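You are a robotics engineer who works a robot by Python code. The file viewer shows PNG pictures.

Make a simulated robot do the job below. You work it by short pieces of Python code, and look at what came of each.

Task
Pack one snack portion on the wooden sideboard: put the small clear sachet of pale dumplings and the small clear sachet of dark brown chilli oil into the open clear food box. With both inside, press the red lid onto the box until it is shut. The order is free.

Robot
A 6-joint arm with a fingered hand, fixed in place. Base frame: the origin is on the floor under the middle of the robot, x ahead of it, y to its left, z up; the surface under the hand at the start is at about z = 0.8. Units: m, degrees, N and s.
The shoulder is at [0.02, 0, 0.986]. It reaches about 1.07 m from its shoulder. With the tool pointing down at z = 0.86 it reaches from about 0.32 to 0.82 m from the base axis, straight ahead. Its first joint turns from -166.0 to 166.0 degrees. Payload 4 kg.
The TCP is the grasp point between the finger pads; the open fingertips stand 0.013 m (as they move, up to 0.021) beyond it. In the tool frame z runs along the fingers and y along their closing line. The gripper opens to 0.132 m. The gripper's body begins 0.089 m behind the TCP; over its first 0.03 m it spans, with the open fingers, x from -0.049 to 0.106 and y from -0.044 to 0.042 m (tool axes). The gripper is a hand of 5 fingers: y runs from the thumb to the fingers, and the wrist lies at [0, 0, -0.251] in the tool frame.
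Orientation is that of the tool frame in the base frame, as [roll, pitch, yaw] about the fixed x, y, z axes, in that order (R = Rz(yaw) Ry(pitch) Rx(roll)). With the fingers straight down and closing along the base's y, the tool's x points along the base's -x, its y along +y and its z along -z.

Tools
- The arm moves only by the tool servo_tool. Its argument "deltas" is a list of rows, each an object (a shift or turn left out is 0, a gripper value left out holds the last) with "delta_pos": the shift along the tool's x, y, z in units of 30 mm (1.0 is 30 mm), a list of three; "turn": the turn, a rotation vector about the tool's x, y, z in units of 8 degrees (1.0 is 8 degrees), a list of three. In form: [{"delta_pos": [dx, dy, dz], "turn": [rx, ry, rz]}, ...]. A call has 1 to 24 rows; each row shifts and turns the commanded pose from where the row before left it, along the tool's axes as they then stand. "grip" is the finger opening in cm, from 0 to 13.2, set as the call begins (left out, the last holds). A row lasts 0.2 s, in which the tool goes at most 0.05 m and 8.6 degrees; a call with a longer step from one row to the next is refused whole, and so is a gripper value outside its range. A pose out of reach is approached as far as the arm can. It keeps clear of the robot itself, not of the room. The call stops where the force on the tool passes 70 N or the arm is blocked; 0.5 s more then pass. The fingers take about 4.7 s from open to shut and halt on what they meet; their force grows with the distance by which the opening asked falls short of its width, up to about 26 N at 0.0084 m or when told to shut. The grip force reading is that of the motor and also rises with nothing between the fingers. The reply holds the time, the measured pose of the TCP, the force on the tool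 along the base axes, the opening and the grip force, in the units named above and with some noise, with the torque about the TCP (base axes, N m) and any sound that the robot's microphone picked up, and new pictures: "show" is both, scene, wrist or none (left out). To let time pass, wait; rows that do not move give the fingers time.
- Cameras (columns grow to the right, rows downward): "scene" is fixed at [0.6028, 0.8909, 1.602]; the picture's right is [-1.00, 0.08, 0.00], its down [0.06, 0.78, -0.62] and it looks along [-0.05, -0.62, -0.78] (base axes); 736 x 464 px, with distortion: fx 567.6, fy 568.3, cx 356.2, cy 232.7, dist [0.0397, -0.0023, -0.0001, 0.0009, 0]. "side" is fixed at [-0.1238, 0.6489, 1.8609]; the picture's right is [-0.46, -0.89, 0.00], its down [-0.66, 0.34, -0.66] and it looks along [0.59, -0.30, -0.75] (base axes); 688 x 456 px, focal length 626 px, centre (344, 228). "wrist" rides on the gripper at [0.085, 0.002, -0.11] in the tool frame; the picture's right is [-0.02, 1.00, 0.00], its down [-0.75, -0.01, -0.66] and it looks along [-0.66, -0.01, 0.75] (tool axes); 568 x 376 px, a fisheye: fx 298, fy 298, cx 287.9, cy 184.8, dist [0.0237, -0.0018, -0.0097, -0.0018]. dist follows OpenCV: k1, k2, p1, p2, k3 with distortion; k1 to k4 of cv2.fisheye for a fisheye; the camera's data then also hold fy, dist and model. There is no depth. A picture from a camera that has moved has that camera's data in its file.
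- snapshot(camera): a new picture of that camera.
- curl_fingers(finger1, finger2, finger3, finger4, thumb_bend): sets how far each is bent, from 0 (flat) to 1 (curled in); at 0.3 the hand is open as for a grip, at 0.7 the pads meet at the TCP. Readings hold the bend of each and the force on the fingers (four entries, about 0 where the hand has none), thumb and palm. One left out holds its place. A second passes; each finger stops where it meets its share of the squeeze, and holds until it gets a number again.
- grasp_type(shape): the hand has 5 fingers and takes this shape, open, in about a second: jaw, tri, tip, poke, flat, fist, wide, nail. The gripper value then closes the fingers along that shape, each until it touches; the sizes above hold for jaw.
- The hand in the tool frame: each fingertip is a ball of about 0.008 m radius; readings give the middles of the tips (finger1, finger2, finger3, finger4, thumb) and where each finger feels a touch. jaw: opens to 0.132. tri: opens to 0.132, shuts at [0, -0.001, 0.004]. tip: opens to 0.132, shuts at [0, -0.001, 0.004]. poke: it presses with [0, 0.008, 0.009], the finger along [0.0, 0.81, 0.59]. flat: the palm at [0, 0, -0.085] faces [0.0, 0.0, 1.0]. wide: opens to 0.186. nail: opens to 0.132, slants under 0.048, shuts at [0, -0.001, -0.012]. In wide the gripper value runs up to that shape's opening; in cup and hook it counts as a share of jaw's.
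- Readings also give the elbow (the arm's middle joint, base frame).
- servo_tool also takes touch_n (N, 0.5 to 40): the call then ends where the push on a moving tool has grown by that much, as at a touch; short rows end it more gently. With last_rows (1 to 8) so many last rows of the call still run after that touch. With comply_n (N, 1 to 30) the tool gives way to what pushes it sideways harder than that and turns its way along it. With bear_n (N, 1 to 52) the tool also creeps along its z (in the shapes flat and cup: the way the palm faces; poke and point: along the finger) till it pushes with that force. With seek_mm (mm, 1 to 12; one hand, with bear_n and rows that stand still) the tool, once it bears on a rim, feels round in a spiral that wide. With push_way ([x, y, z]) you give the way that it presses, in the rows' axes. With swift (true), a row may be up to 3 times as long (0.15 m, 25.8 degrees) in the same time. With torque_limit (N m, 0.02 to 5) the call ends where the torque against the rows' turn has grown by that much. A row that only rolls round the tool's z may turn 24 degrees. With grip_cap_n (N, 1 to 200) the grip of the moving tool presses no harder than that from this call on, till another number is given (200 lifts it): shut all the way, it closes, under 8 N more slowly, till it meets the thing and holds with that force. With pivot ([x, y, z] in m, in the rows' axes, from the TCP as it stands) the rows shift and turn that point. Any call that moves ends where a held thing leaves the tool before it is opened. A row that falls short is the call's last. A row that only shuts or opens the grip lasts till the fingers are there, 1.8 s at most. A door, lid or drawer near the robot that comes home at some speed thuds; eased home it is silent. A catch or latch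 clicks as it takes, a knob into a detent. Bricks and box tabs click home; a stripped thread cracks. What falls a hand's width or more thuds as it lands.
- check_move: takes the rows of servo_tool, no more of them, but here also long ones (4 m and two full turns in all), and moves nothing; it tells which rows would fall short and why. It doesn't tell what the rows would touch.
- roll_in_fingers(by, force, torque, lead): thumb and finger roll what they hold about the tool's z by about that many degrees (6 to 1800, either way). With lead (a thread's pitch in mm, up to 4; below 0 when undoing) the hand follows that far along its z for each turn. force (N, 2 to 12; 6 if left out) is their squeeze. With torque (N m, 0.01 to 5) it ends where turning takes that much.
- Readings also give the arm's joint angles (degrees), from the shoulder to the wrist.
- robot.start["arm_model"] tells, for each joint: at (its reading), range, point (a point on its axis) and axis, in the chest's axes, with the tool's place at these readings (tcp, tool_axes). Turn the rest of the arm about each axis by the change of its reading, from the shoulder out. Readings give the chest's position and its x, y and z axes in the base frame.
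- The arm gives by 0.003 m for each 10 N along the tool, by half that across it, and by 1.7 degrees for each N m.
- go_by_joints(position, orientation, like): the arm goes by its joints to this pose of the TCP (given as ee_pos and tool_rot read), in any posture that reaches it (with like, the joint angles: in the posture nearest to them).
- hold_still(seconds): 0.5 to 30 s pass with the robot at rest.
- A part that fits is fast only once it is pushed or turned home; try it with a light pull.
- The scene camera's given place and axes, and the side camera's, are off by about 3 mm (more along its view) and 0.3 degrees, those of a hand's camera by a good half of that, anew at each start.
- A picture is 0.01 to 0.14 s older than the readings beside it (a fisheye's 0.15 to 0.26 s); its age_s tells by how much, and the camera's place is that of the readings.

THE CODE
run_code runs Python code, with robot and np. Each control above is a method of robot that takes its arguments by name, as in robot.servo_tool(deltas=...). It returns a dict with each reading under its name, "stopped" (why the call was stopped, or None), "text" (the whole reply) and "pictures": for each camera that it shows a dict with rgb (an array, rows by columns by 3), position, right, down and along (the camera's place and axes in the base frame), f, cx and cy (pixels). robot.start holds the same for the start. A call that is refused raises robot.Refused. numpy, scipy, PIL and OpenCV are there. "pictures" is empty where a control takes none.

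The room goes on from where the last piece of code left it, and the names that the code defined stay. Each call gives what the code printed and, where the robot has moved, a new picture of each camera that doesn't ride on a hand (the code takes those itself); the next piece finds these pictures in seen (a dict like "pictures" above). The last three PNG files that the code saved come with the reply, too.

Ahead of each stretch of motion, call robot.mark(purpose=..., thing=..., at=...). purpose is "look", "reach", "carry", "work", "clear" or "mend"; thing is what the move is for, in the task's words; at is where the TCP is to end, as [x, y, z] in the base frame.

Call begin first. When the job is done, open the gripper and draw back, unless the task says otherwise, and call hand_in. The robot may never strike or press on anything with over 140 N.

Request:
begin()

```text
The code runs in /workdir/runs/start0.
clock: 0.0
ee_pos: [0.5178, 0.1755, 1.0685]
tool_rot: [179.9, 0.0, 180.0]
force: [-1.1, -0.1, 0.2]
torque: [0.04, -0.01, -0.06]
opening: 0.1316
grip_force: 0.0
shape: jaw
bend: [0.3, 0.3, 0.3, 0.3, 0.3]
finger forces: [0.1, 0.1, 0.0, 0.0, 0.1, 0.0]
fingertips: [[0.0352, 0.0739, 0.0049], [0.0122, 0.0738, 0.0049], [-0.0117, 0.0745, 0.005], [-0.0353, 0.0735, 0.0042], [0.0001, -0.0752, 0.0029]]
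joint angles: [-19.3, 18.0, 0.0, 92.3, -0.1, 69.8, -70.6]
elbow: [0.1872, 0.0587, 1.4056]
chest position: [0.0003, -0.0001, 0.9861]
chest axes: [[1.0, 0.0004, 0.0], [-0.0004, 1.0, 0.0], [0.0, 0.0, 1.0]]
at 0 s; pictures: scene, side
```

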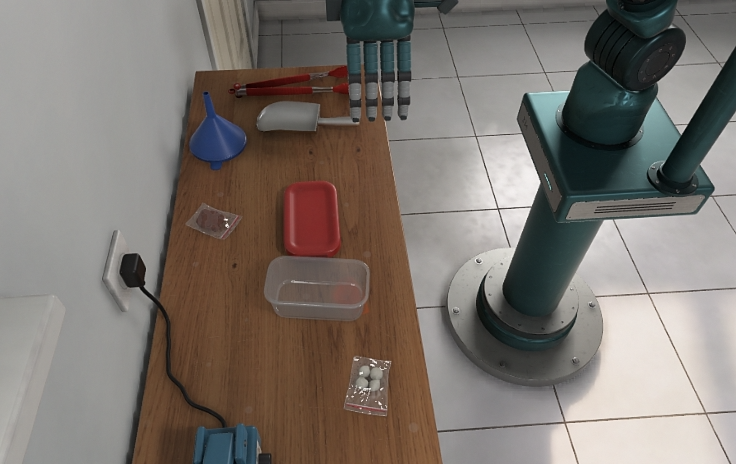

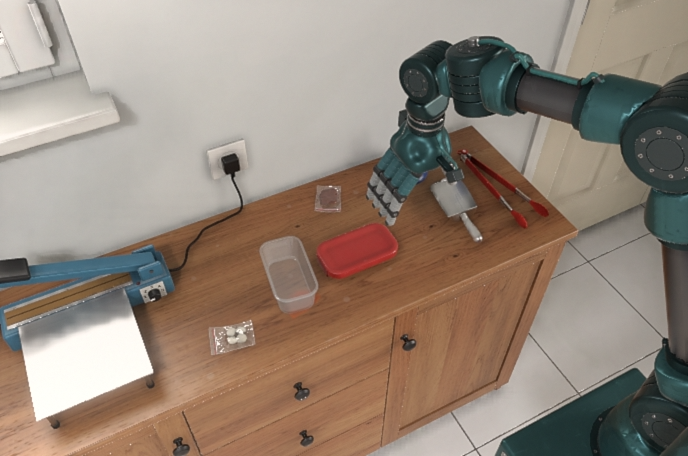

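```python
import cv2, json
from PIL import Image
print(robot.start.keys())
for k,v in robot.start.items():
    if k not in('pictures',): print(k, v)
for c,p in robot.start['pictures'].items():
    print(c,{k:v for k,v in p.items() if k!='rgb'})
w=robot.snapshot(camera='wrist')
print(w.keys())
p=w['pictures']['wrist']
print({k:v for k,v in p.items() if k!='rgb'})
Image.fromarray(p['rgb']).resize((1136,752),Image.LANCZOS).save('w.png')
def crop(p,box,s,name):
    im=Image.fromarray(p['rgb'] if isinstance(p,dict) else p).crop(box); im=im.resize((im.width*s,im.height*s),Image.BICUBIC); im.save(name)
crop(robot.start['pictures']['scene'],(170,160,420,430),4,'a.png')
crop(robot.start['pictures']['side'],(190,170,420,370),5,'b.png')
```

```text
dict_keys(['stopped', 'text', 'clock', 'ee_pos', 'tool_rot', 'force', 'torque', 'opening', 'grip_force', 'shape', 'bend', 'finger forces', 'fingertips', 'joint angles', 'elbow', 'chest position', 'chest axes', 'pictures', 'arm_model'])
stopped None
text clock: 0.0
ee_pos: [0.5178, 0.1755, 1.0685]
tool_rot: [179.9, 0.0, 180.0]
force: [-1.1, -0.1, 0.2]
torque: [0.04, -0.01, -0.06]
opening: 0.1316
grip_force: 0.0
shape: jaw
bend: [0.3, 0.3, 0.3, 0.3, 0.3]
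finger forces: [0.1, 0.1, 0.0, 0.0, 0.1, 0.0]
fingertips: [[0.0352, 0.0739, 0.0049], [0.0122, 0.0738, 0.0049], [-0.0117, 0.0745, 0.005], [-0.0353, 0.0735, 0.0042], [0.0001, -0.0752, 0.0029]]
joint angles: [-19.3, 18.0, 0.0, 92.3, -0.1, 69.8, -70.6]
elbow: [0.1872, 0.0587, 1.4056]
chest position: [0.0003, -0.0001, 0.9861]
chest axes: [[1.0, 0.0004, 0.0], [-0.0004, 1.0, 0.0], [0.0, 0.0, 1.0]]
clock 0.0
ee_pos [0.5178, 0.1755, 1.0685]
tool_rot [179.9, 0.0, 180.0]
force [-1.1, -0.1, 0.2]
torque [0.04, -0.01, -0.06]
opening 0.1316
grip_force 0.0
shape jaw
bend [0.3, 0.3, 0.3, 0.3, 0.3]
finger forces [0.1, 0.1, 0.0, 0.0, 0.1, 0.0]
fingertips [[0.0352, 0.0739, 0.0049], [0.0122, 0.0738, 0.0049], [-0.0117, 0.0745, 0.005], [-0.0353, 0.0735, 0.0042], [0.0001, -0.0752, 0.0029]]
joint angles [-19.3, 18.0, 0.0, 92.3, -0.1, 69.8, -70.6]
elbow [0.1872, 0.0587, 1.4056]
chest position [0.0003, -0.0001, 0.9861]
chest axes [[1.0, 0.0004, 0.0], [-0.0004, 1.0, 0.0], [0.0, 0.0, 1.0]]
arm_model {'at': [-19.34, 17.97, 0.0, 92.26, -0.06, 69.77, -70.63], 'range': [[-164.0, 164.0], [-84.0, 118.0], [0.0, 0.0], [2.0, 147.0], [-84.0, 84.0], [-115.0, 115.0], [-172.0, 172.0]], 'point': [[0.02, 0.0, -0.1761], [0.02, 0.0, 0.0], [0.0597, 0.0139, 0.1298], [0.1886, 0.0592, 0.4201], [0.4436, 0.1487, 0.3635], [0.518, 0.1749, 0.3344], [0.518, 0.175, 0.2644]], 'axis': [[0.0, 0.0, -1.0], [-0.3313, 0.9435, 0.0], [0.0, 0.0, 0.0], [-0.3313, 0.9435, 0.0], [-0.3263, -0.1146, -0.9383], [-0.3322, 0.9432, 0.0004], [-0.0001, 0.0003, -1.0]], 'slides': [False, False, False, False, False, False, False], 'tcp': [0.518, 0.175, 0.083], 'tool_axes': [[-1.0, -0.0005, 0.0001], [-0.0005, 1.0, 0.0003], [-0.0001, 0.0003, -1.0]]}
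scene {'position': array([0.6028, 0.8909, 1.602 ]), 'right': array([-0.9971,  0.0758,  0.    ]), 'down': array([ 0.0592,  0.7793, -0.6239]), 'along': array([-0.0473, -0.6221, -0.7815]), 'f': 567.6, 'cx': 356.2, 'cy': 232.7, 'fy': 568.3, 'dist': array([ 0.0397, -0.0023, -0.0001,  0.0009,  0.    ]), 'model': 'radial', 'age_s': 0.093}
wrist {'position': array([0.433 , 0.1767, 1.1784]), 'right': array([ 0.0194,  0.9998, -0.0019]), 'down': array([ 0.7526, -0.0133,  0.6583]), 'along': array([ 0.6582, -0.0141, -0.7528]), 'f': 298.0, 'cx': 287.9, 'cy': 184.8, 'fy': 298.0, 'dist': array([ 0.0237, -0.0018, -0.0097, -0.0018]), 'model': 'fisheye', 'age_s': 0.194}
side {'position': array([-0.1238,  0.6489,  1.8609]), 'right': array([-0.4576, -0.8892,  0.    ]), 'down': array([-0.6644,  0.3419, -0.6646]), 'along': array([ 0.5909, -0.3041, -0.7472]), 'f': 626.4, 'cx': 344.0, 'cy': 228.0, 'age_s': 0.097}
dict_keys(['stopped', 'text', 'taken', 'pictures'])
{'position': array([0.433 , 0.1767, 1.1784]), 'right': array([ 0.0194,  0.9998, -0.0019]), 'down': array([ 0.7526, -0.0133,  0.6583]), 'along': array([ 0.6582, -0.0141, -0.7528]), 'f': 298.0, 'cx': 287.9, 'cy': 184.8, 'fy': 298.0, 'dist': array([ 0.0237, -0.0018, -0.0097, -0.0018]), 'model': 'fisheye', 'age_s': 0.194}
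at 0 s; pictures: w.png, a.png, b.png
```

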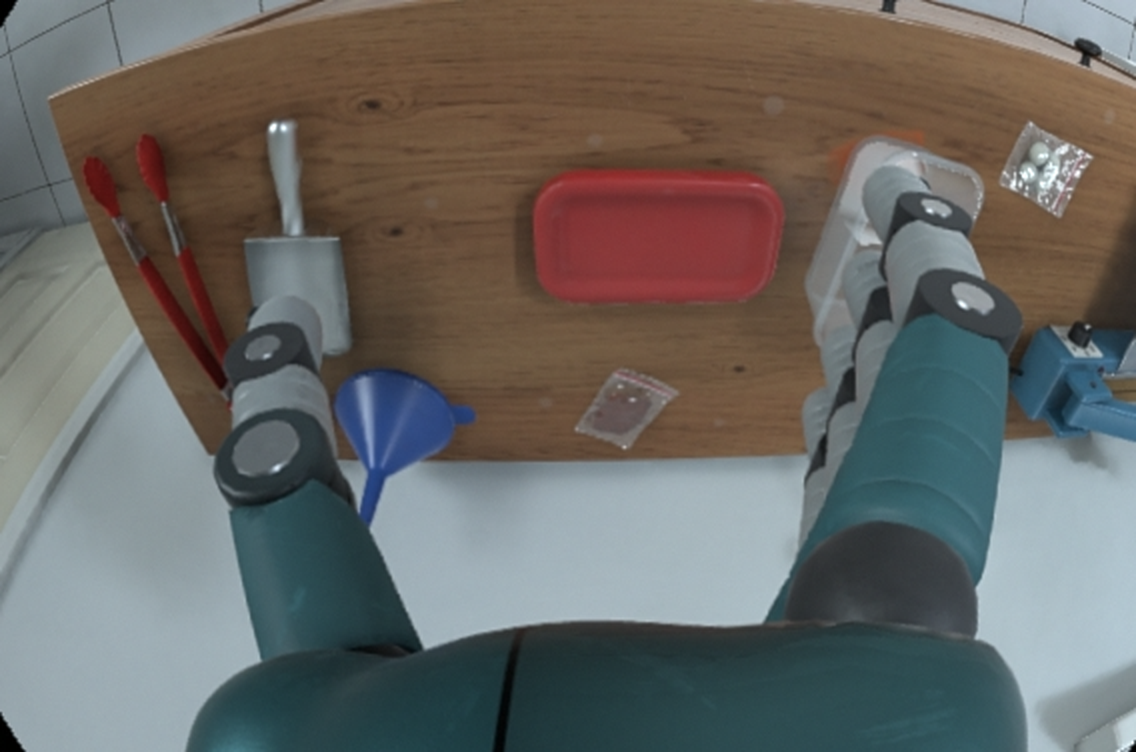

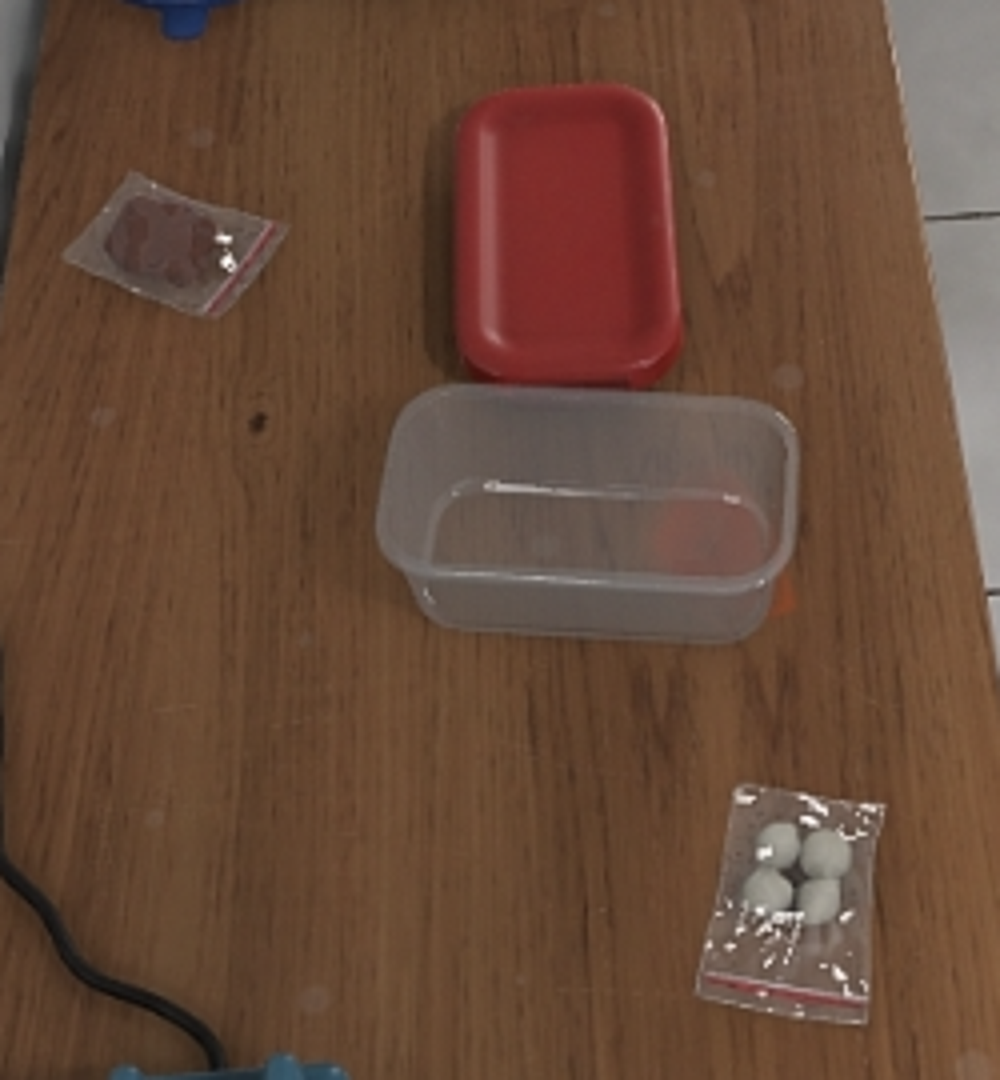

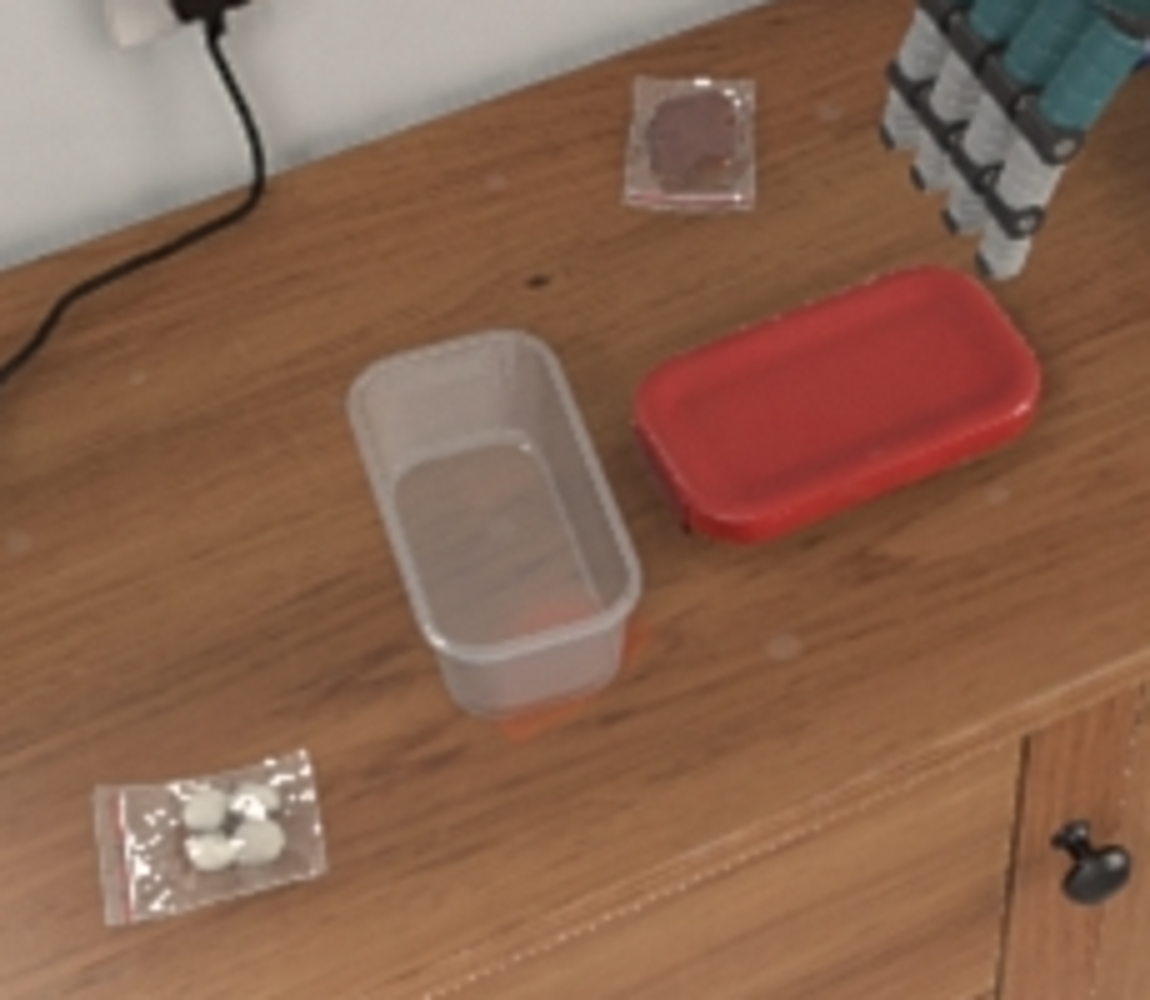

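```python
from scipy.spatial.transform import Rotation as Rot
def camR(p): return np.array([p['right'],p['down'],p['along']],float)
def camK(p): return np.array([[p['f'],0,p['cx']],[0,p.get('fy',p['f']),p['cy']],[0,0,1.]])
def proj(p,X):
    X=np.asarray(X,float); sh=X.shape[:-1]; X=X.reshape(-1,3)
    c=(X-np.array(p['position']))@camR(p).T
    x=c[:,0]/c[:,2]; y=c[:,1]/c[:,2]
    m=p.get('model')
    if m=='fisheye':
        r=np.hypot(c[:,0],c[:,1]); th=np.arctan2(r,c[:,2]); k=p['dist']
        td=th*(1+k[0]*th**2+k[1]*th**4+k[2]*th**6+k[3]*th**8)
        x=td*c[:,0]/np.maximum(r,1e-9); y=td*c[:,1]/np.maximum(r,1e-9)
    elif m=='radial':
        k1,k2,p1,p2,k3=p['dist']; r2=x*x+y*y; d=1+k1*r2+k2*r2**2+k3*r2**3
        x,y=x*d+2*p1*x*y+p2*(r2+2*x*x), y*d+p1*(r2+2*y*y)+2*p2*x*y
    return np.stack([p['f']*x+p['cx'],p.get('fy',p['f'])*y+p['cy']],-1).reshape(sh+(2,))
def ray(p,uv):
    uv=np.array(uv,float).reshape(1,1,2); m=p.get('model')
    if m=='fisheye': n=cv2.fisheye.undistortPoints(uv,camK(p),np.array(p['dist'],float))
    elif m=='radial': n=cv2.undistortPoints(uv,camK(p),np.array(p['dist'],float))
    else: n=cv2.undistortPoints(uv,camK(p),None)
    d=np.array([n[0,0,0],n[0,0,1],1.])@camR(p); return d/np.linalg.norm(d)
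def onz(p,uv,z):
    d=ray(p,uv); o=np.array(p['position']); return o+d*(z-o[2])/d[2]
def tri(obs):
    A=np.zeros((3,3)); b=np.zeros(3)
    for p,uv in obs:
        d=ray(p,uv); M=np.eye(3)-np.outer(d,d); A+=M; b+=M@np.array(p['position'])
    X=np.linalg.solve(A,b)
    return X,[np.round(proj(p,X)-np.array(uv),1) for p,uv in obs]
def avg(cam,n=6):
    ps=[robot.snapshot(camera=cam)['pictures'][cam] for i in range(n)]
    q=dict(ps[-1]); q['rgb']=np.mean([x['rgb'] for x in ps],0).round().astype(np.uint8)
    for k in('position','right','down','along'): q[k]=np.mean([x[k] for x in ps],0)
    return q
def ortho(p,x0,x1,y0,y1,z,res=0.0005,grid=0.02):
    # image: columns -> -y (left is +y), rows -> -x (up is +x)
    xs=np.arange(x1,x0,-res); ys=np.arange(y1,y0,-res)
    Y,X=np.meshgrid(ys,xs); P=np.stack([X,Y,np.full_like(X,z)],-1)
    uv=proj(p,P).astype(np.float32)
    im=cv2.remap(p['rgb'],uv[...,0],uv[...,1],cv2.INTER_CUBIC).copy()
    if grid:
        for gx in np.arange(np.ceil(x0/grid)*grid,x1,grid):
            r=int(round((x1-gx)/res)); cv2.putText(im,'%.2f'%gx,(0,r),0,0.35,(255,255,0))
            for gy in np.arange(np.ceil(y0/grid)*grid,y1,grid):
                c=int(round((y1-gy)/res)); cv2.circle(im,(c,r),1,(0,255,255),-1)
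        for gy in np.arange(np.ceil(y0/grid)*grid,y1,grid):
            c=int(round((y1-gy)/res)); cv2.putText(im,'%.2f'%gy,(c-12,10),0,0.35,(255,255,0))
    return im
S0=avg('scene'); D0=avg('side'); W0=avg('wrist')
def A(u,v): return (170+(u+.5)/4-.5,160+(v+.5)/4-.5)
def B(u,v): return (190+(u+.5)/5-.5,170+(v+.5)/5-.5)
def Wp(u,v): return ((u+.5)/2-.5,(v+.5)/2-.5)
for n,a,b,c in [('knot',(258,422),(538,281),(739,369)),('spot',(789,376),(783,648),(773,104)),('spot2',(706,179),(998,494),(595,141)),('spot3',(202,137),(828,110),(546,403))]:
    print(n,tri([(S0,A(*a)),(D0,B(*b))]),tri([(S0,A(*a)),(D0,B(*b)),(W0,Wp(*c))]))
crop(S0,(250,170,390,330),7,'a.png'); crop(D0,(250,210,410,325),7,'b.png'); crop(W0,(250,60,500,240),5,'w.png')
```

```text
knot (array([0.76960745, 0.30861613, 0.80059053]), [array([0.1, 0.1]), array([ 0.1, -0.1])]) (array([0.76833738, 0.30925053, 0.80017659]), [array([0.9, 0.5]), array([0. , 0.5]), array([-0.5,  1.5])])
spot (array([0.53884631, 0.30232283, 0.80081833]), [array([0.3, 0.4]), array([ 0.2, -0.4])]) (array([0.53774886, 0.30226655, 0.80054735]), [array([0.9, 0.5]), array([0.5, 0.1]), array([-0. ,  1.6])])
spot2 (array([0.5678747 , 0.18380119, 0.80031813]), [array([0.1, 0.2]), array([ 0.1, -0.1])]) (array([0.56657009, 0.18494679, 0.80127884]), [array([0.8, 0.2]), array([-0.1,  0.2]), array([-0.5,  1.4])])
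spot3 (array([0.80536983, 0.14049831, 0.80171893]), [array([0.1, 0.2]), array([ 0.1, -0.1])]) (array([0.80462552, 0.14088553, 0.80076235]), [array([0.6, 0.6]), array([0.1, 0.4]), array([-0.5,  1.3])])
at 0 s; pictures: a.png, b.png, w.png
```

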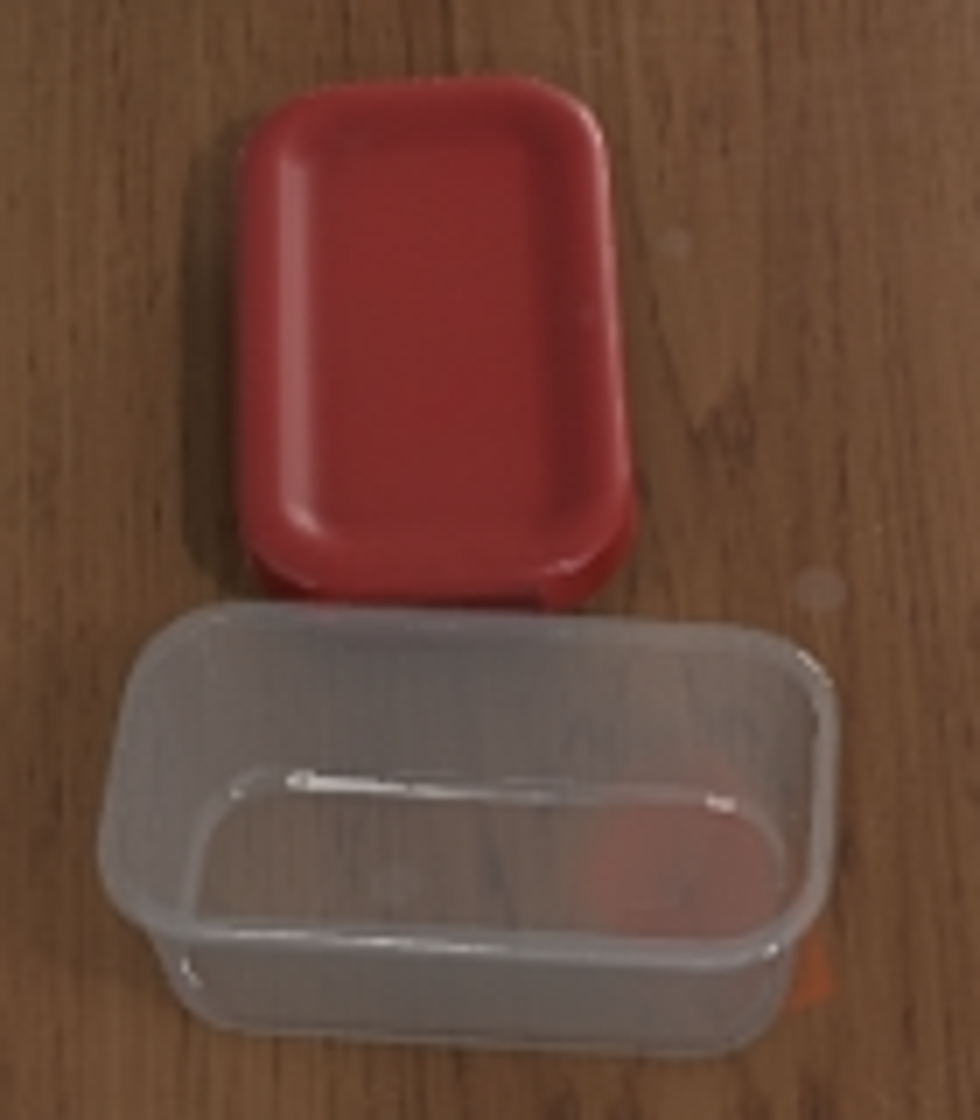

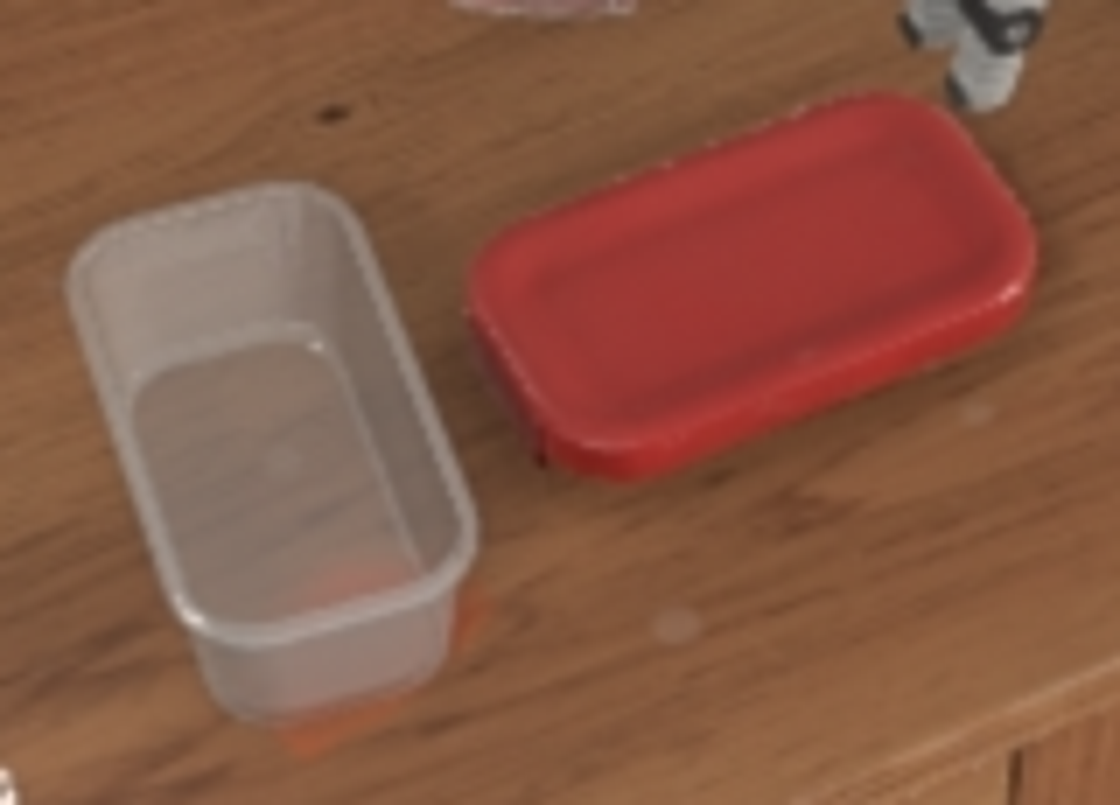

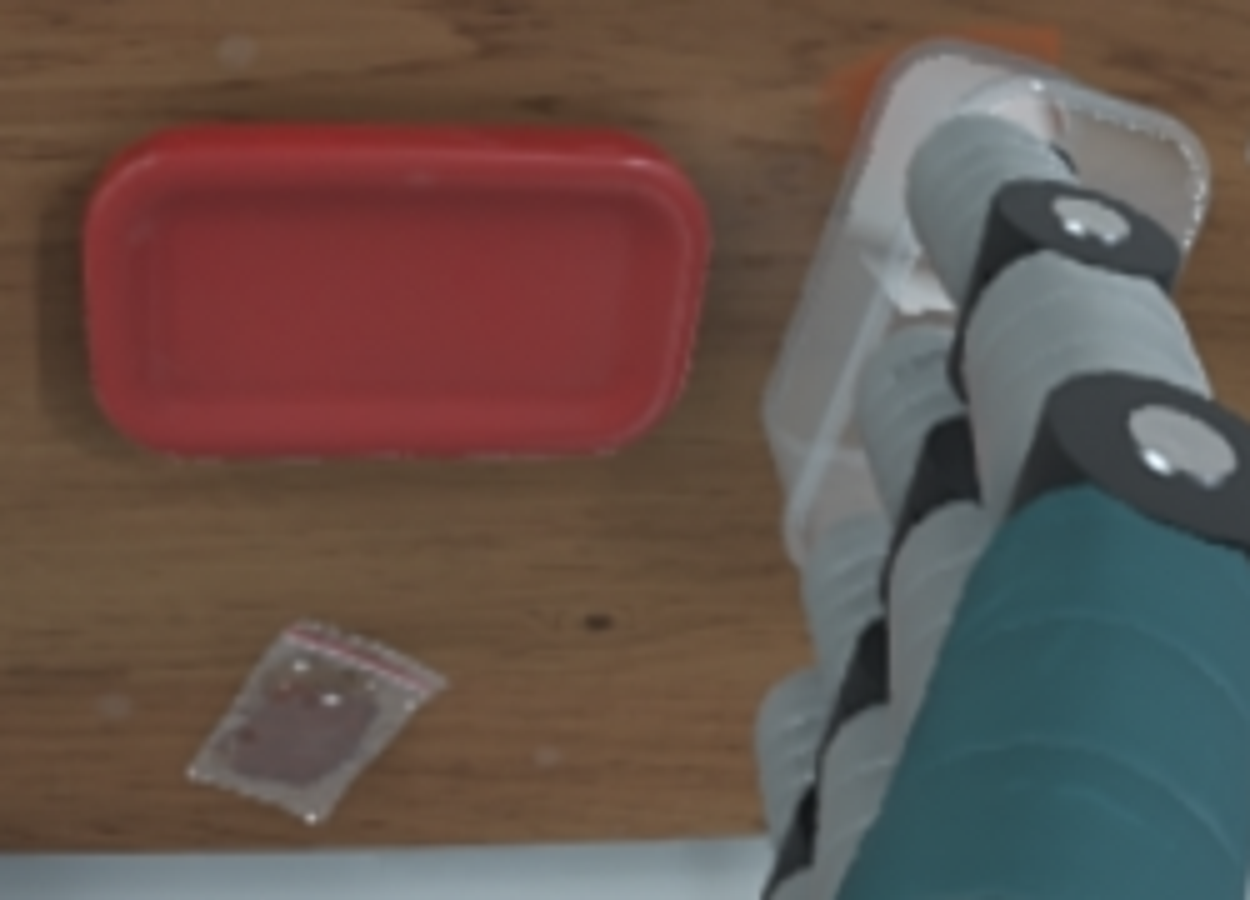

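```python
from scipy.optimize import least_squares
def C(o,s): return lambda u,v:(o[0]+(u+.5)/s-.5,o[1]+(v+.5)/s-.5)
a7=C((250,170),7); b7=C((250,210),7); w5=C((250,60),5)
def sd_rr(P,cx,cy,yaw,L,W,r):
    c,s=np.cos(np.radians(yaw)),np.sin(np.radians(yaw)); d=P[:,:2]-[cx,cy]
    q=np.abs(np.stack([d[:,0]*c+d[:,1]*s,-d[:,0]*s+d[:,1]*c],1))-[L/2-r,W/2-r]
    return np.linalg.norm(np.maximum(q,0),axis=1)+np.minimum(q.max(1),0)-r
def rr(cx,cy,yaw,L,W,r,z,n=10):
    pts=[]
    for i,(sx,sy) in enumerate([(1,1),(-1,1),(-1,-1),(1,-1)]):
        for a in np.linspace(0,np.pi/2,n)+i*np.pi/2: pts.append([sx*(L/2-r)+r*np.cos(a),sy*(W/2-r)+r*np.sin(a)])
    pts=np.array(pts); pts=np.concatenate([np.linspace(pts[i],pts[(i+1)%len(pts)],6,endpoint=False) for i in range(len(pts))])
    c,s=np.cos(np.radians(yaw)),np.sin(np.radians(yaw))
    return np.stack([cx+pts[:,0]*c-pts[:,1]*s,cy+pts[:,0]*s+pts[:,1]*c,np.full(len(pts),z)],1)
def overlay(p,box,s,curves,name):
    im=Image.fromarray(p['rgb']).crop(box); im=np.array(im.resize((im.width*s,im.height*s),Image.BICUBIC))
    cols=[(0,255,0),(0,255,255),(255,255,0),(255,0,255),(255,255,255)]
    for i,P in enumerate(curves):
        uv=(proj(p,P)-box[:2]+.5)*s-.5
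        for q in uv: cv2.circle(im,(int(round(q[0])),int(round(q[1]))),1,cols[i%5],-1)
    if name: Image.fromarray(im).save(name)
    return im
bs=[(230,601),(400,610),(600,619),(750,628),(810,655),(838,700),(836,800),(830,880),(800,935),(740,968),(600,962),(400,952),(220,940),(140,920),(100,860),(112,770),(130,680),(170,625)]
bd=[(280,182),(200,197),(120,220),(80,250),(66,290),(100,400),(140,520),(175,610),(240,645),(330,625),(420,598),(470,560),(477,520),(440,420),(390,290),(350,205),(315,186)]
def f(x):
    P=np.array([onz(S0,a7(*q),x[6]) for q in bs]+[onz(D0,b7(*q),x[6]) for q in bd]); return sd_rr(P,*x[:6])*1000
r=least_squares(f,[.63,.37,0,.15,.085,.02,.86],x_scale=[.01,.01,1,.01,.01,.01,.01]); box=r.x; print('box',box.round(4),r.fun.round(1))
ls=[(350,82),(480,75),(560,92),(603,145),(615,300),(625,430),(240,480),(240,320),(243,170),(280,105),(300,575),(560,570),(430,585)]
ld=[(870,92),(780,118),(620,178),(520,218),(470,285),(500,365),(595,443),(750,390),(900,335),(1010,290),(1035,240),(990,165),(940,110)]
lw=[(85,240),(90,360),(130,435),(200,458),(400,460),(600,455),(675,405),(700,290),(640,165),(400,155),(150,160)]
def f(x):
    P=np.array([onz(S0,a7(*q),x[6]) for q in ls]+[onz(D0,b7(*q),x[6]) for q in ld]+[onz(W0,w5(*q),x[6]) for q in lw]); return sd_rr(P,*x[:6])*1000
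r=least_squares(f,[.63,.22,90,.15,.085,.02,.82],x_scale=[.01,.01,1,.01,.01,.01,.01]); lid=r.x; print('lid',lid.round(4),r.fun.round(1))
print('dumpling corners')
for a,b in [((737,785),(305,750)),((886,803),(326,872)),((866,1024),(107,924)),((697,995),(96,787))]: print(tri([(S0,A(*a)),(D0,B(*b))]))
print('balls')
for a,b in [((778,845),(255,803)),((826,853),(260,842)),((818,900),(210,851)),((768,892),(204,809))]: print(tri([(S0,A(*a)),(D0,B(*b))]))
print('oil corners')
for a,b,c in [((133,171),(755,81),(190,773)),((289,225),(753,210),(305,620)),((217,319),(623,206),(447,680)),((65,257),(635,77),(313,822))]: print(tri([(S0,A(*a)),(D0,B(*b)),(W0,w5(*c))]))
cur=[rr(*box),rr(*lid),rr(*lid[:6],.8)]
overlay(S0,(250,170,390,330),6,cur,'a.png'); overlay(D0,(250,210,410,325),6,cur,'b.png')
o=[np.hstack([ortho(p,.735,.865,.155,.285,.803,res=.0003) for p in (S0,D0,W0)]),np.hstack([ortho(p,.495,.625,.435,.565,.803,res=.0003) for p in (S0,D0,W0)])]
n=min(o[0].shape[1],o[1].shape[1])
Image.fromarray(np.vstack([o[0][:,:n],o[1][:,:n]])).save('w.png')
```

```text
box [ 0.626   0.3913 -8.2669  0.1627  0.0911  0.0263  0.8598] [ 0.2 -0.5  0.1  0.2  0.3 -0.1 -0.1 -0.2 -0.2  0.6 -0.   0.4  0.1 -0.1
 -0.4 -0.2 -0.1  0.2 -0.2  0.9  0.2 -0.4 -0.1  0.  -0.2 -0.5  0.7  0.1
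 -0.5  0.1 -0.2 -0.1  0.1 -0.  -0.2]
lid [6.32900e-01 2.27600e-01 8.95799e+01 1.69700e-01 9.49000e-02 3.06000e-02
 8.26200e-01] [ 1.   1.  -0.2 -0.9 -0.6 -0.1  1.2  1.8  1.6  2.4 -0.6 -0.3 -0.6  0.4
  1.3  1.6  0.9  0.2  2.   0.8 -3.4 -1.7 -0.1  0.6 -0.2 -0.4 -0.6 -1.4
 -3.4 -3.  -2.  -2.6 -0.2 -0.8  2.2  2.   2.5]
dumpling corners
(array([0.57659476, 0.49763177, 0.80828114]), [array([-0.1, -0.2]), array([-0.1,  0.1])])
(array([0.5206858 , 0.51046447, 0.80919387]), [array([0.2, 0.3]), array([ 0.2, -0.2])])
(array([0.53761478, 0.59345051, 0.80887568]), [array([0.1, 0.1]), array([ 0.1, -0.1])])
(array([0.5970664 , 0.57781921, 0.80943727]), [array([-0.2, -0.5]), array([-0.2,  0.3])])
balls
(array([0.56287327, 0.52370184, 0.80836288]), [array([0.1, 0.2]), array([ 0.1, -0.1])])
(array([0.54528498, 0.52831862, 0.80847832]), [array([0.1, 0.2]), array([ 0.1, -0.1])])
(array([0.55000056, 0.54692504, 0.8092499 ]), [array([0.2, 0.4]), array([ 0.2, -0.2])])
(array([0.56819916, 0.54266109, 0.81025419]), [array([0.1, 0.2]), array([ 0.1, -0.1])])
oil corners
(array([0.8329806 , 0.16612112, 0.8066728 ]), [array([0.9, 0.8]), array([-0.2,  0.4]), array([-0.9,  1.5])])
(array([0.75828397, 0.20560507, 0.80760648]), [array([1.2, 0.8]), array([-0.3,  0.1]), array([-1. ,  1.4])])
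(array([0.7881219 , 0.25681835, 0.80634842]), [array([0.9, 0.8]), array([0.1, 0.3]), array([-0.6,  1.5])])
(array([0.86101413, 0.21427714, 0.80581354]), [array([-0.1,  0.4]), array([0.6, 0.6]), array([0.2, 1. ])])
at 0 s; pictures: a.png, b.png, w.png
```

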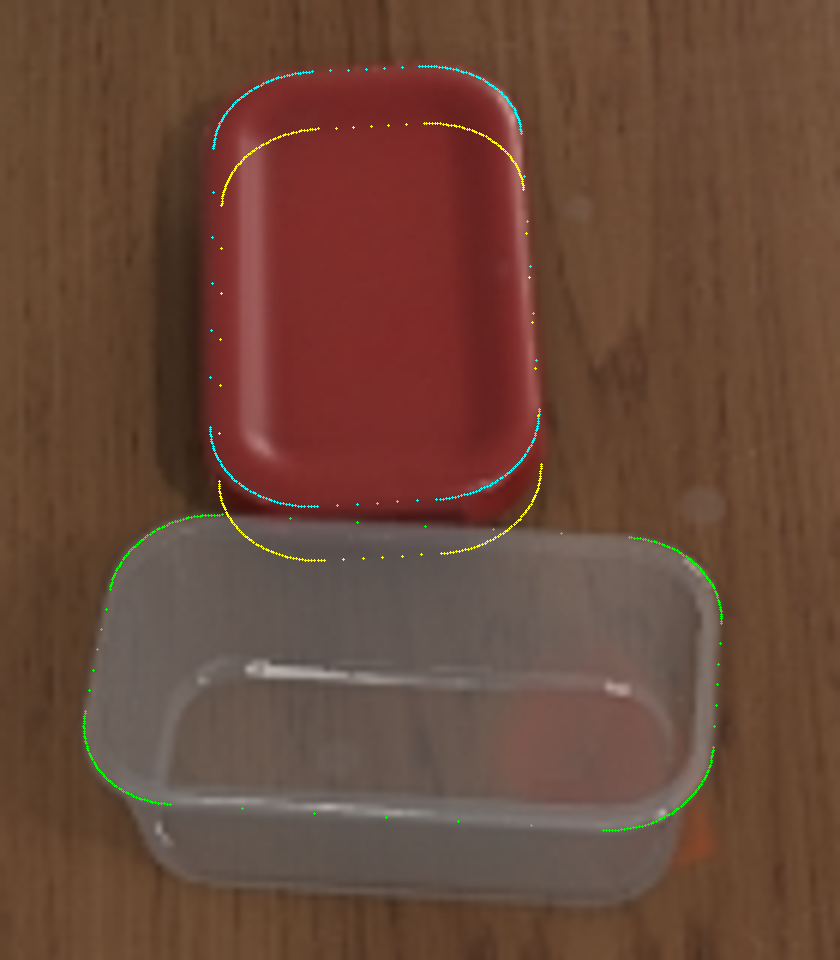

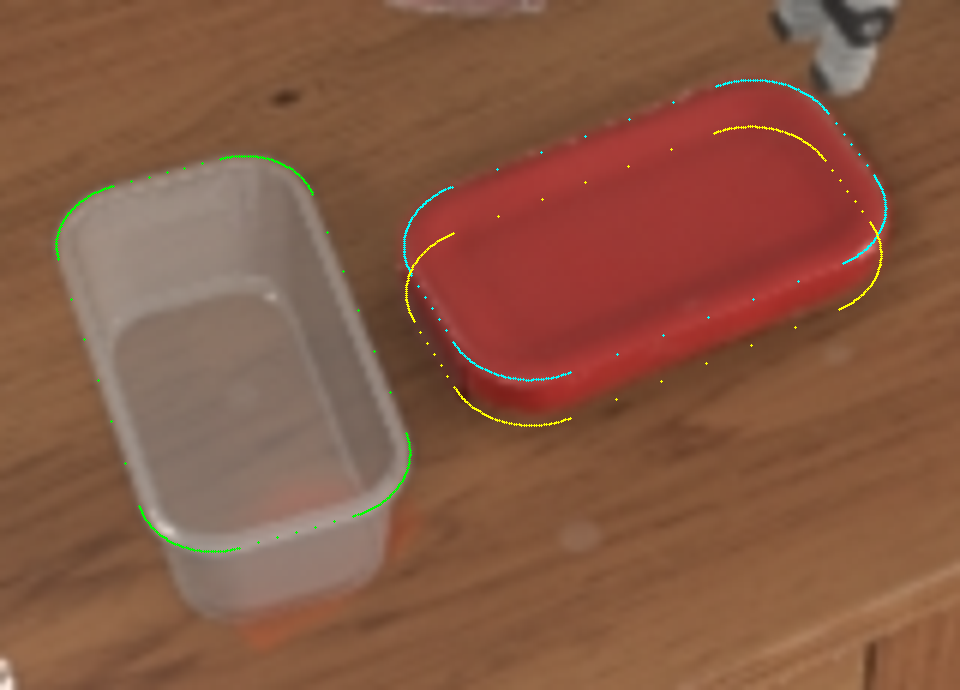

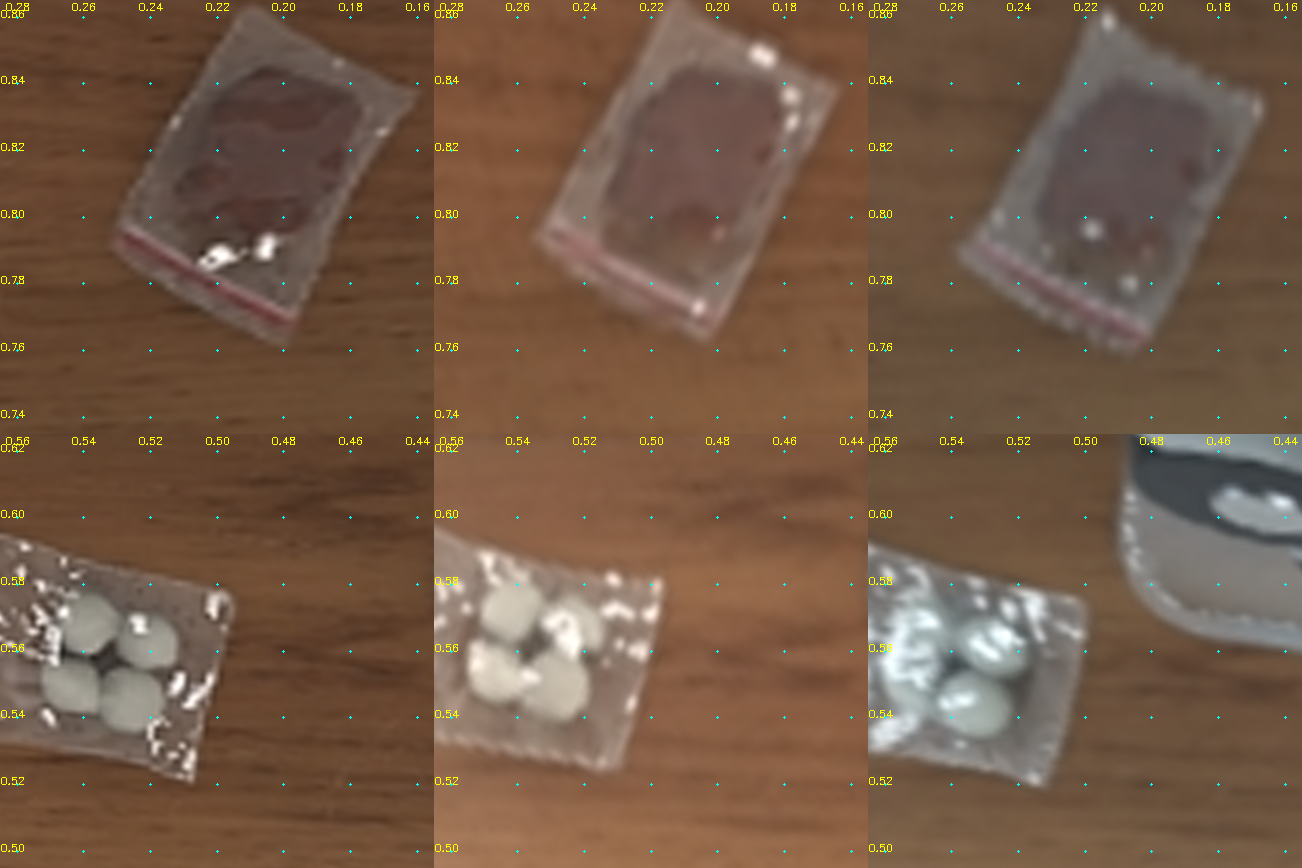

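```python
def RT(r): return Rot.from_euler('xyz',r['tool_rot'],degrees=True).as_matrix(), np.array(r['ee_pos'])
R0,p0=RT(robot.start)
def ontoolx(p,uv,x,R,t):
    d=R.T@ray(p,uv); o=R.T@(np.array(p['position'])-t); return o+d*(x-o[0])/d[0]
for n,uv,x in [('f1 pip',(970,297),.047),('f1 dip',(937,208),.046),('th 1',(262,447),.013),('th 2',(262,348),.012)]:
    print(n,ontoolx(W0,Wp(*uv),x,R0,p0).round(4))
print('back edge',[onz(S0,q,.8).round(3) for q in [(195,72),(166,255),(133,460)]],[onz(D0,q,.8).round(3) for q in [(472,126),(340,170),(190,224)]])
print('socket',tri([(S0,(119,231)),(D0,(245,139))]))
bb=[(290,775),(500,788),(720,800),(775,850),(205,850),(235,795)]
print('floor',[onz(S0,a7(*q),.803).round(3) for q in bb])
bo=[(300,1035),(500,1043),(700,1055),(190,1010),(770,1020)]
bdd=[(300,328),(200,350),(135,400),(350,380),(410,540),(250,720),(350,703),(435,670)]
def f(x):
    P=np.array([onz(S0,a7(*q),.803) for q in bb+bo]+[onz(D0,b7(*q),.803) for q in bdd]); return sd_rr(P,*x[:6])*1000
r=least_squares(f,[.63,.39,-8,.14,.07,.02],x_scale=[.01,.01,1,.01,.01,.01]); print(r.x.round(4),r.fun.round(1))
def Rdown(phi,tilt_axis=None,tilt=0):
    a=np.radians(phi); y=np.array([np.cos(a),np.sin(a),0]); z=np.array([0,0,-1.]); R=np.stack([np.cross(y,z),y,z],1)
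    if tilt_axis is not None:
        R=R@Rot.from_rotvec(np.radians(tilt)*np.array(tilt_axis,float)/np.linalg.norm(tilt_axis)).as_matrix()
    return R
def row(Ra,pa,Rb,pb):
    return {'delta_pos':(Ra.T@(np.array(pb)-pa)/.03).tolist(),'turn':(np.degrees(Rot.from_matrix(Ra.T@Rb).as_rotvec())/8).tolist()}
for n,R,p in [('dump',Rdown(77),[.558,.545,.813]),('dump hi',Rdown(77),[.558,.545,.92]),('box',Rdown(171.7),[.626,.391,.92]),('oil',Rdown(151),[.81,.211,.813]),('oil hi',Rdown(151),[.81,.211,.86]),('oil t',Rdown(151,[1,0,0],5),[.81,.211,.813]),('oil t hi',Rdown(151,[1,0,0],8),[.81,.211,.87]),('lid',Rdown(179.6),[.633,.228,.82])]:
    print(n,R[:,2].round(2),robot.check_move(deltas=[row(R0,p0,R,p)])['text'])
crop(D0,(350,90,480,240),7,'a.png'); crop(S0,(310,0,470,130),6,'b.png')
```

```text
f1 pip [ 0.047   0.0521 -0.0531]
f1 dip [ 0.046   0.0634 -0.0237]
th 1 [ 0.013  -0.0556 -0.0473]
th 2 [ 0.012  -0.0687 -0.0181]
back edge [array([ 0.891, -0.25 ,  0.8  ]), array([0.889, 0.277, 0.8  ]), array([0.887, 0.623, 0.8  ])] [array([ 0.882, -0.25 ,  0.8  ]), array([0.89 , 0.138, 0.8  ]), array([0.887, 0.524, 0.8  ])]
socket (array([0.89785749, 0.3637952 , 0.97837161]), [array([-0.8, -1.3]), array([-0.3,  0.9])])
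floor [array([0.672, 0.349, 0.803]), array([0.622, 0.356, 0.803]), array([0.569, 0.364, 0.803]), array([0.557, 0.379, 0.803]), array([0.692, 0.369, 0.803]), array([0.685, 0.354, 0.803])]
[ 0.6261  0.391  -8.4713  0.1397  0.0694  0.0186] [ 0.2  0.1  0.5 -2.3 -1.2 -1.   1.1 -0.1 -0.1  1.9  0.4  1.4  0.7 -3.1
 -0.4 -0.3  0.5  0.4  1.2]
dump [ 0.  0. -1.] every row is in reach
fingertips at the last pose, as now bent (base frame): [[0.541, 0.624, 0.807], [0.563, 0.619, 0.807], [0.586, 0.614, 0.807], [0.609, 0.608, 0.807], [0.541, 0.47, 0.81]]
dump hi [ 0.  0. -1.] every row is in reach
fingertips at the last pose, as now bent (base frame): [[0.541, 0.624, 0.914], [0.563, 0.619, 0.914], [0.586, 0.614, 0.914], [0.609, 0.609, 0.914], [0.541, 0.47, 0.917]]
box [ 0.  0. -1.] every row is in reach
fingertips at the last pose, as now bent (base frame): [[0.548, 0.366, 0.915], [0.551, 0.389, 0.915], [0.555, 0.413, 0.915], [0.558, 0.436, 0.915], [0.701, 0.379, 0.917]]
oil [ 0.  0. -1.] would fall short: row 1 (row 1: the arm is stretched; short by 0.008 m and 1.0 degrees; no clear posture reaches the last pose from here; it does with the tool turned by [4.0, -14.0, 0.0] degrees about the base axes)
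fingertips at the last pose, as now bent (base frame): [[0.728, 0.216, 0.808], [0.74, 0.236, 0.808], [0.751, 0.257, 0.808], [0.762, 0.277, 0.808], [0.877, 0.174, 0.81]]
oil hi [ 0.  0. -1.] would fall short: row 1 (row 1: the arm is stretched; short by 0.015 m and 2.0 degrees; no clear posture reaches the last pose from here; it does with the tool turned by [-15.0, -26.0, 0.0] degrees about the base axes)
fingertips at the last pose, as now bent (base frame): [[0.728, 0.216, 0.855], [0.74, 0.236, 0.855], [0.751, 0.257, 0.855], [0.762, 0.277, 0.855], [0.877, 0.174, 0.857]]
oil t [ 0.08 -0.04 -1.  ] every row is in reach
fingertips at the last pose, as now bent (base frame): [[0.729, 0.215, 0.801], [0.74, 0.235, 0.801], [0.752, 0.256, 0.801], [0.763, 0.276, 0.801], [0.877, 0.174, 0.817]]
oil t hi [ 0.12 -0.07 -0.99] would fall short: row 1 (row 1: the arm is stretched; short by 0.007 m and 1.0 degrees; no clear posture reaches the last pose from here; it does with the tool turned by [-7.0, -13.0, 0.0] degrees about the base axes)
fingertips at the last pose, as now bent (base frame): [[0.73, 0.215, 0.855], [0.741, 0.235, 0.855], [0.752, 0.256, 0.855], [0.764, 0.276, 0.855], [0.876, 0.174, 0.878]]
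lid [ 0.  0. -1.] every row is in reach
fingertips at the last pose, as now bent (base frame): [[0.559, 0.193, 0.815], [0.559, 0.216, 0.815], [0.559, 0.24, 0.815], [0.559, 0.263, 0.815], [0.709, 0.227, 0.817]]
at 0 s; pictures: scene, side, a.png, b.png
```

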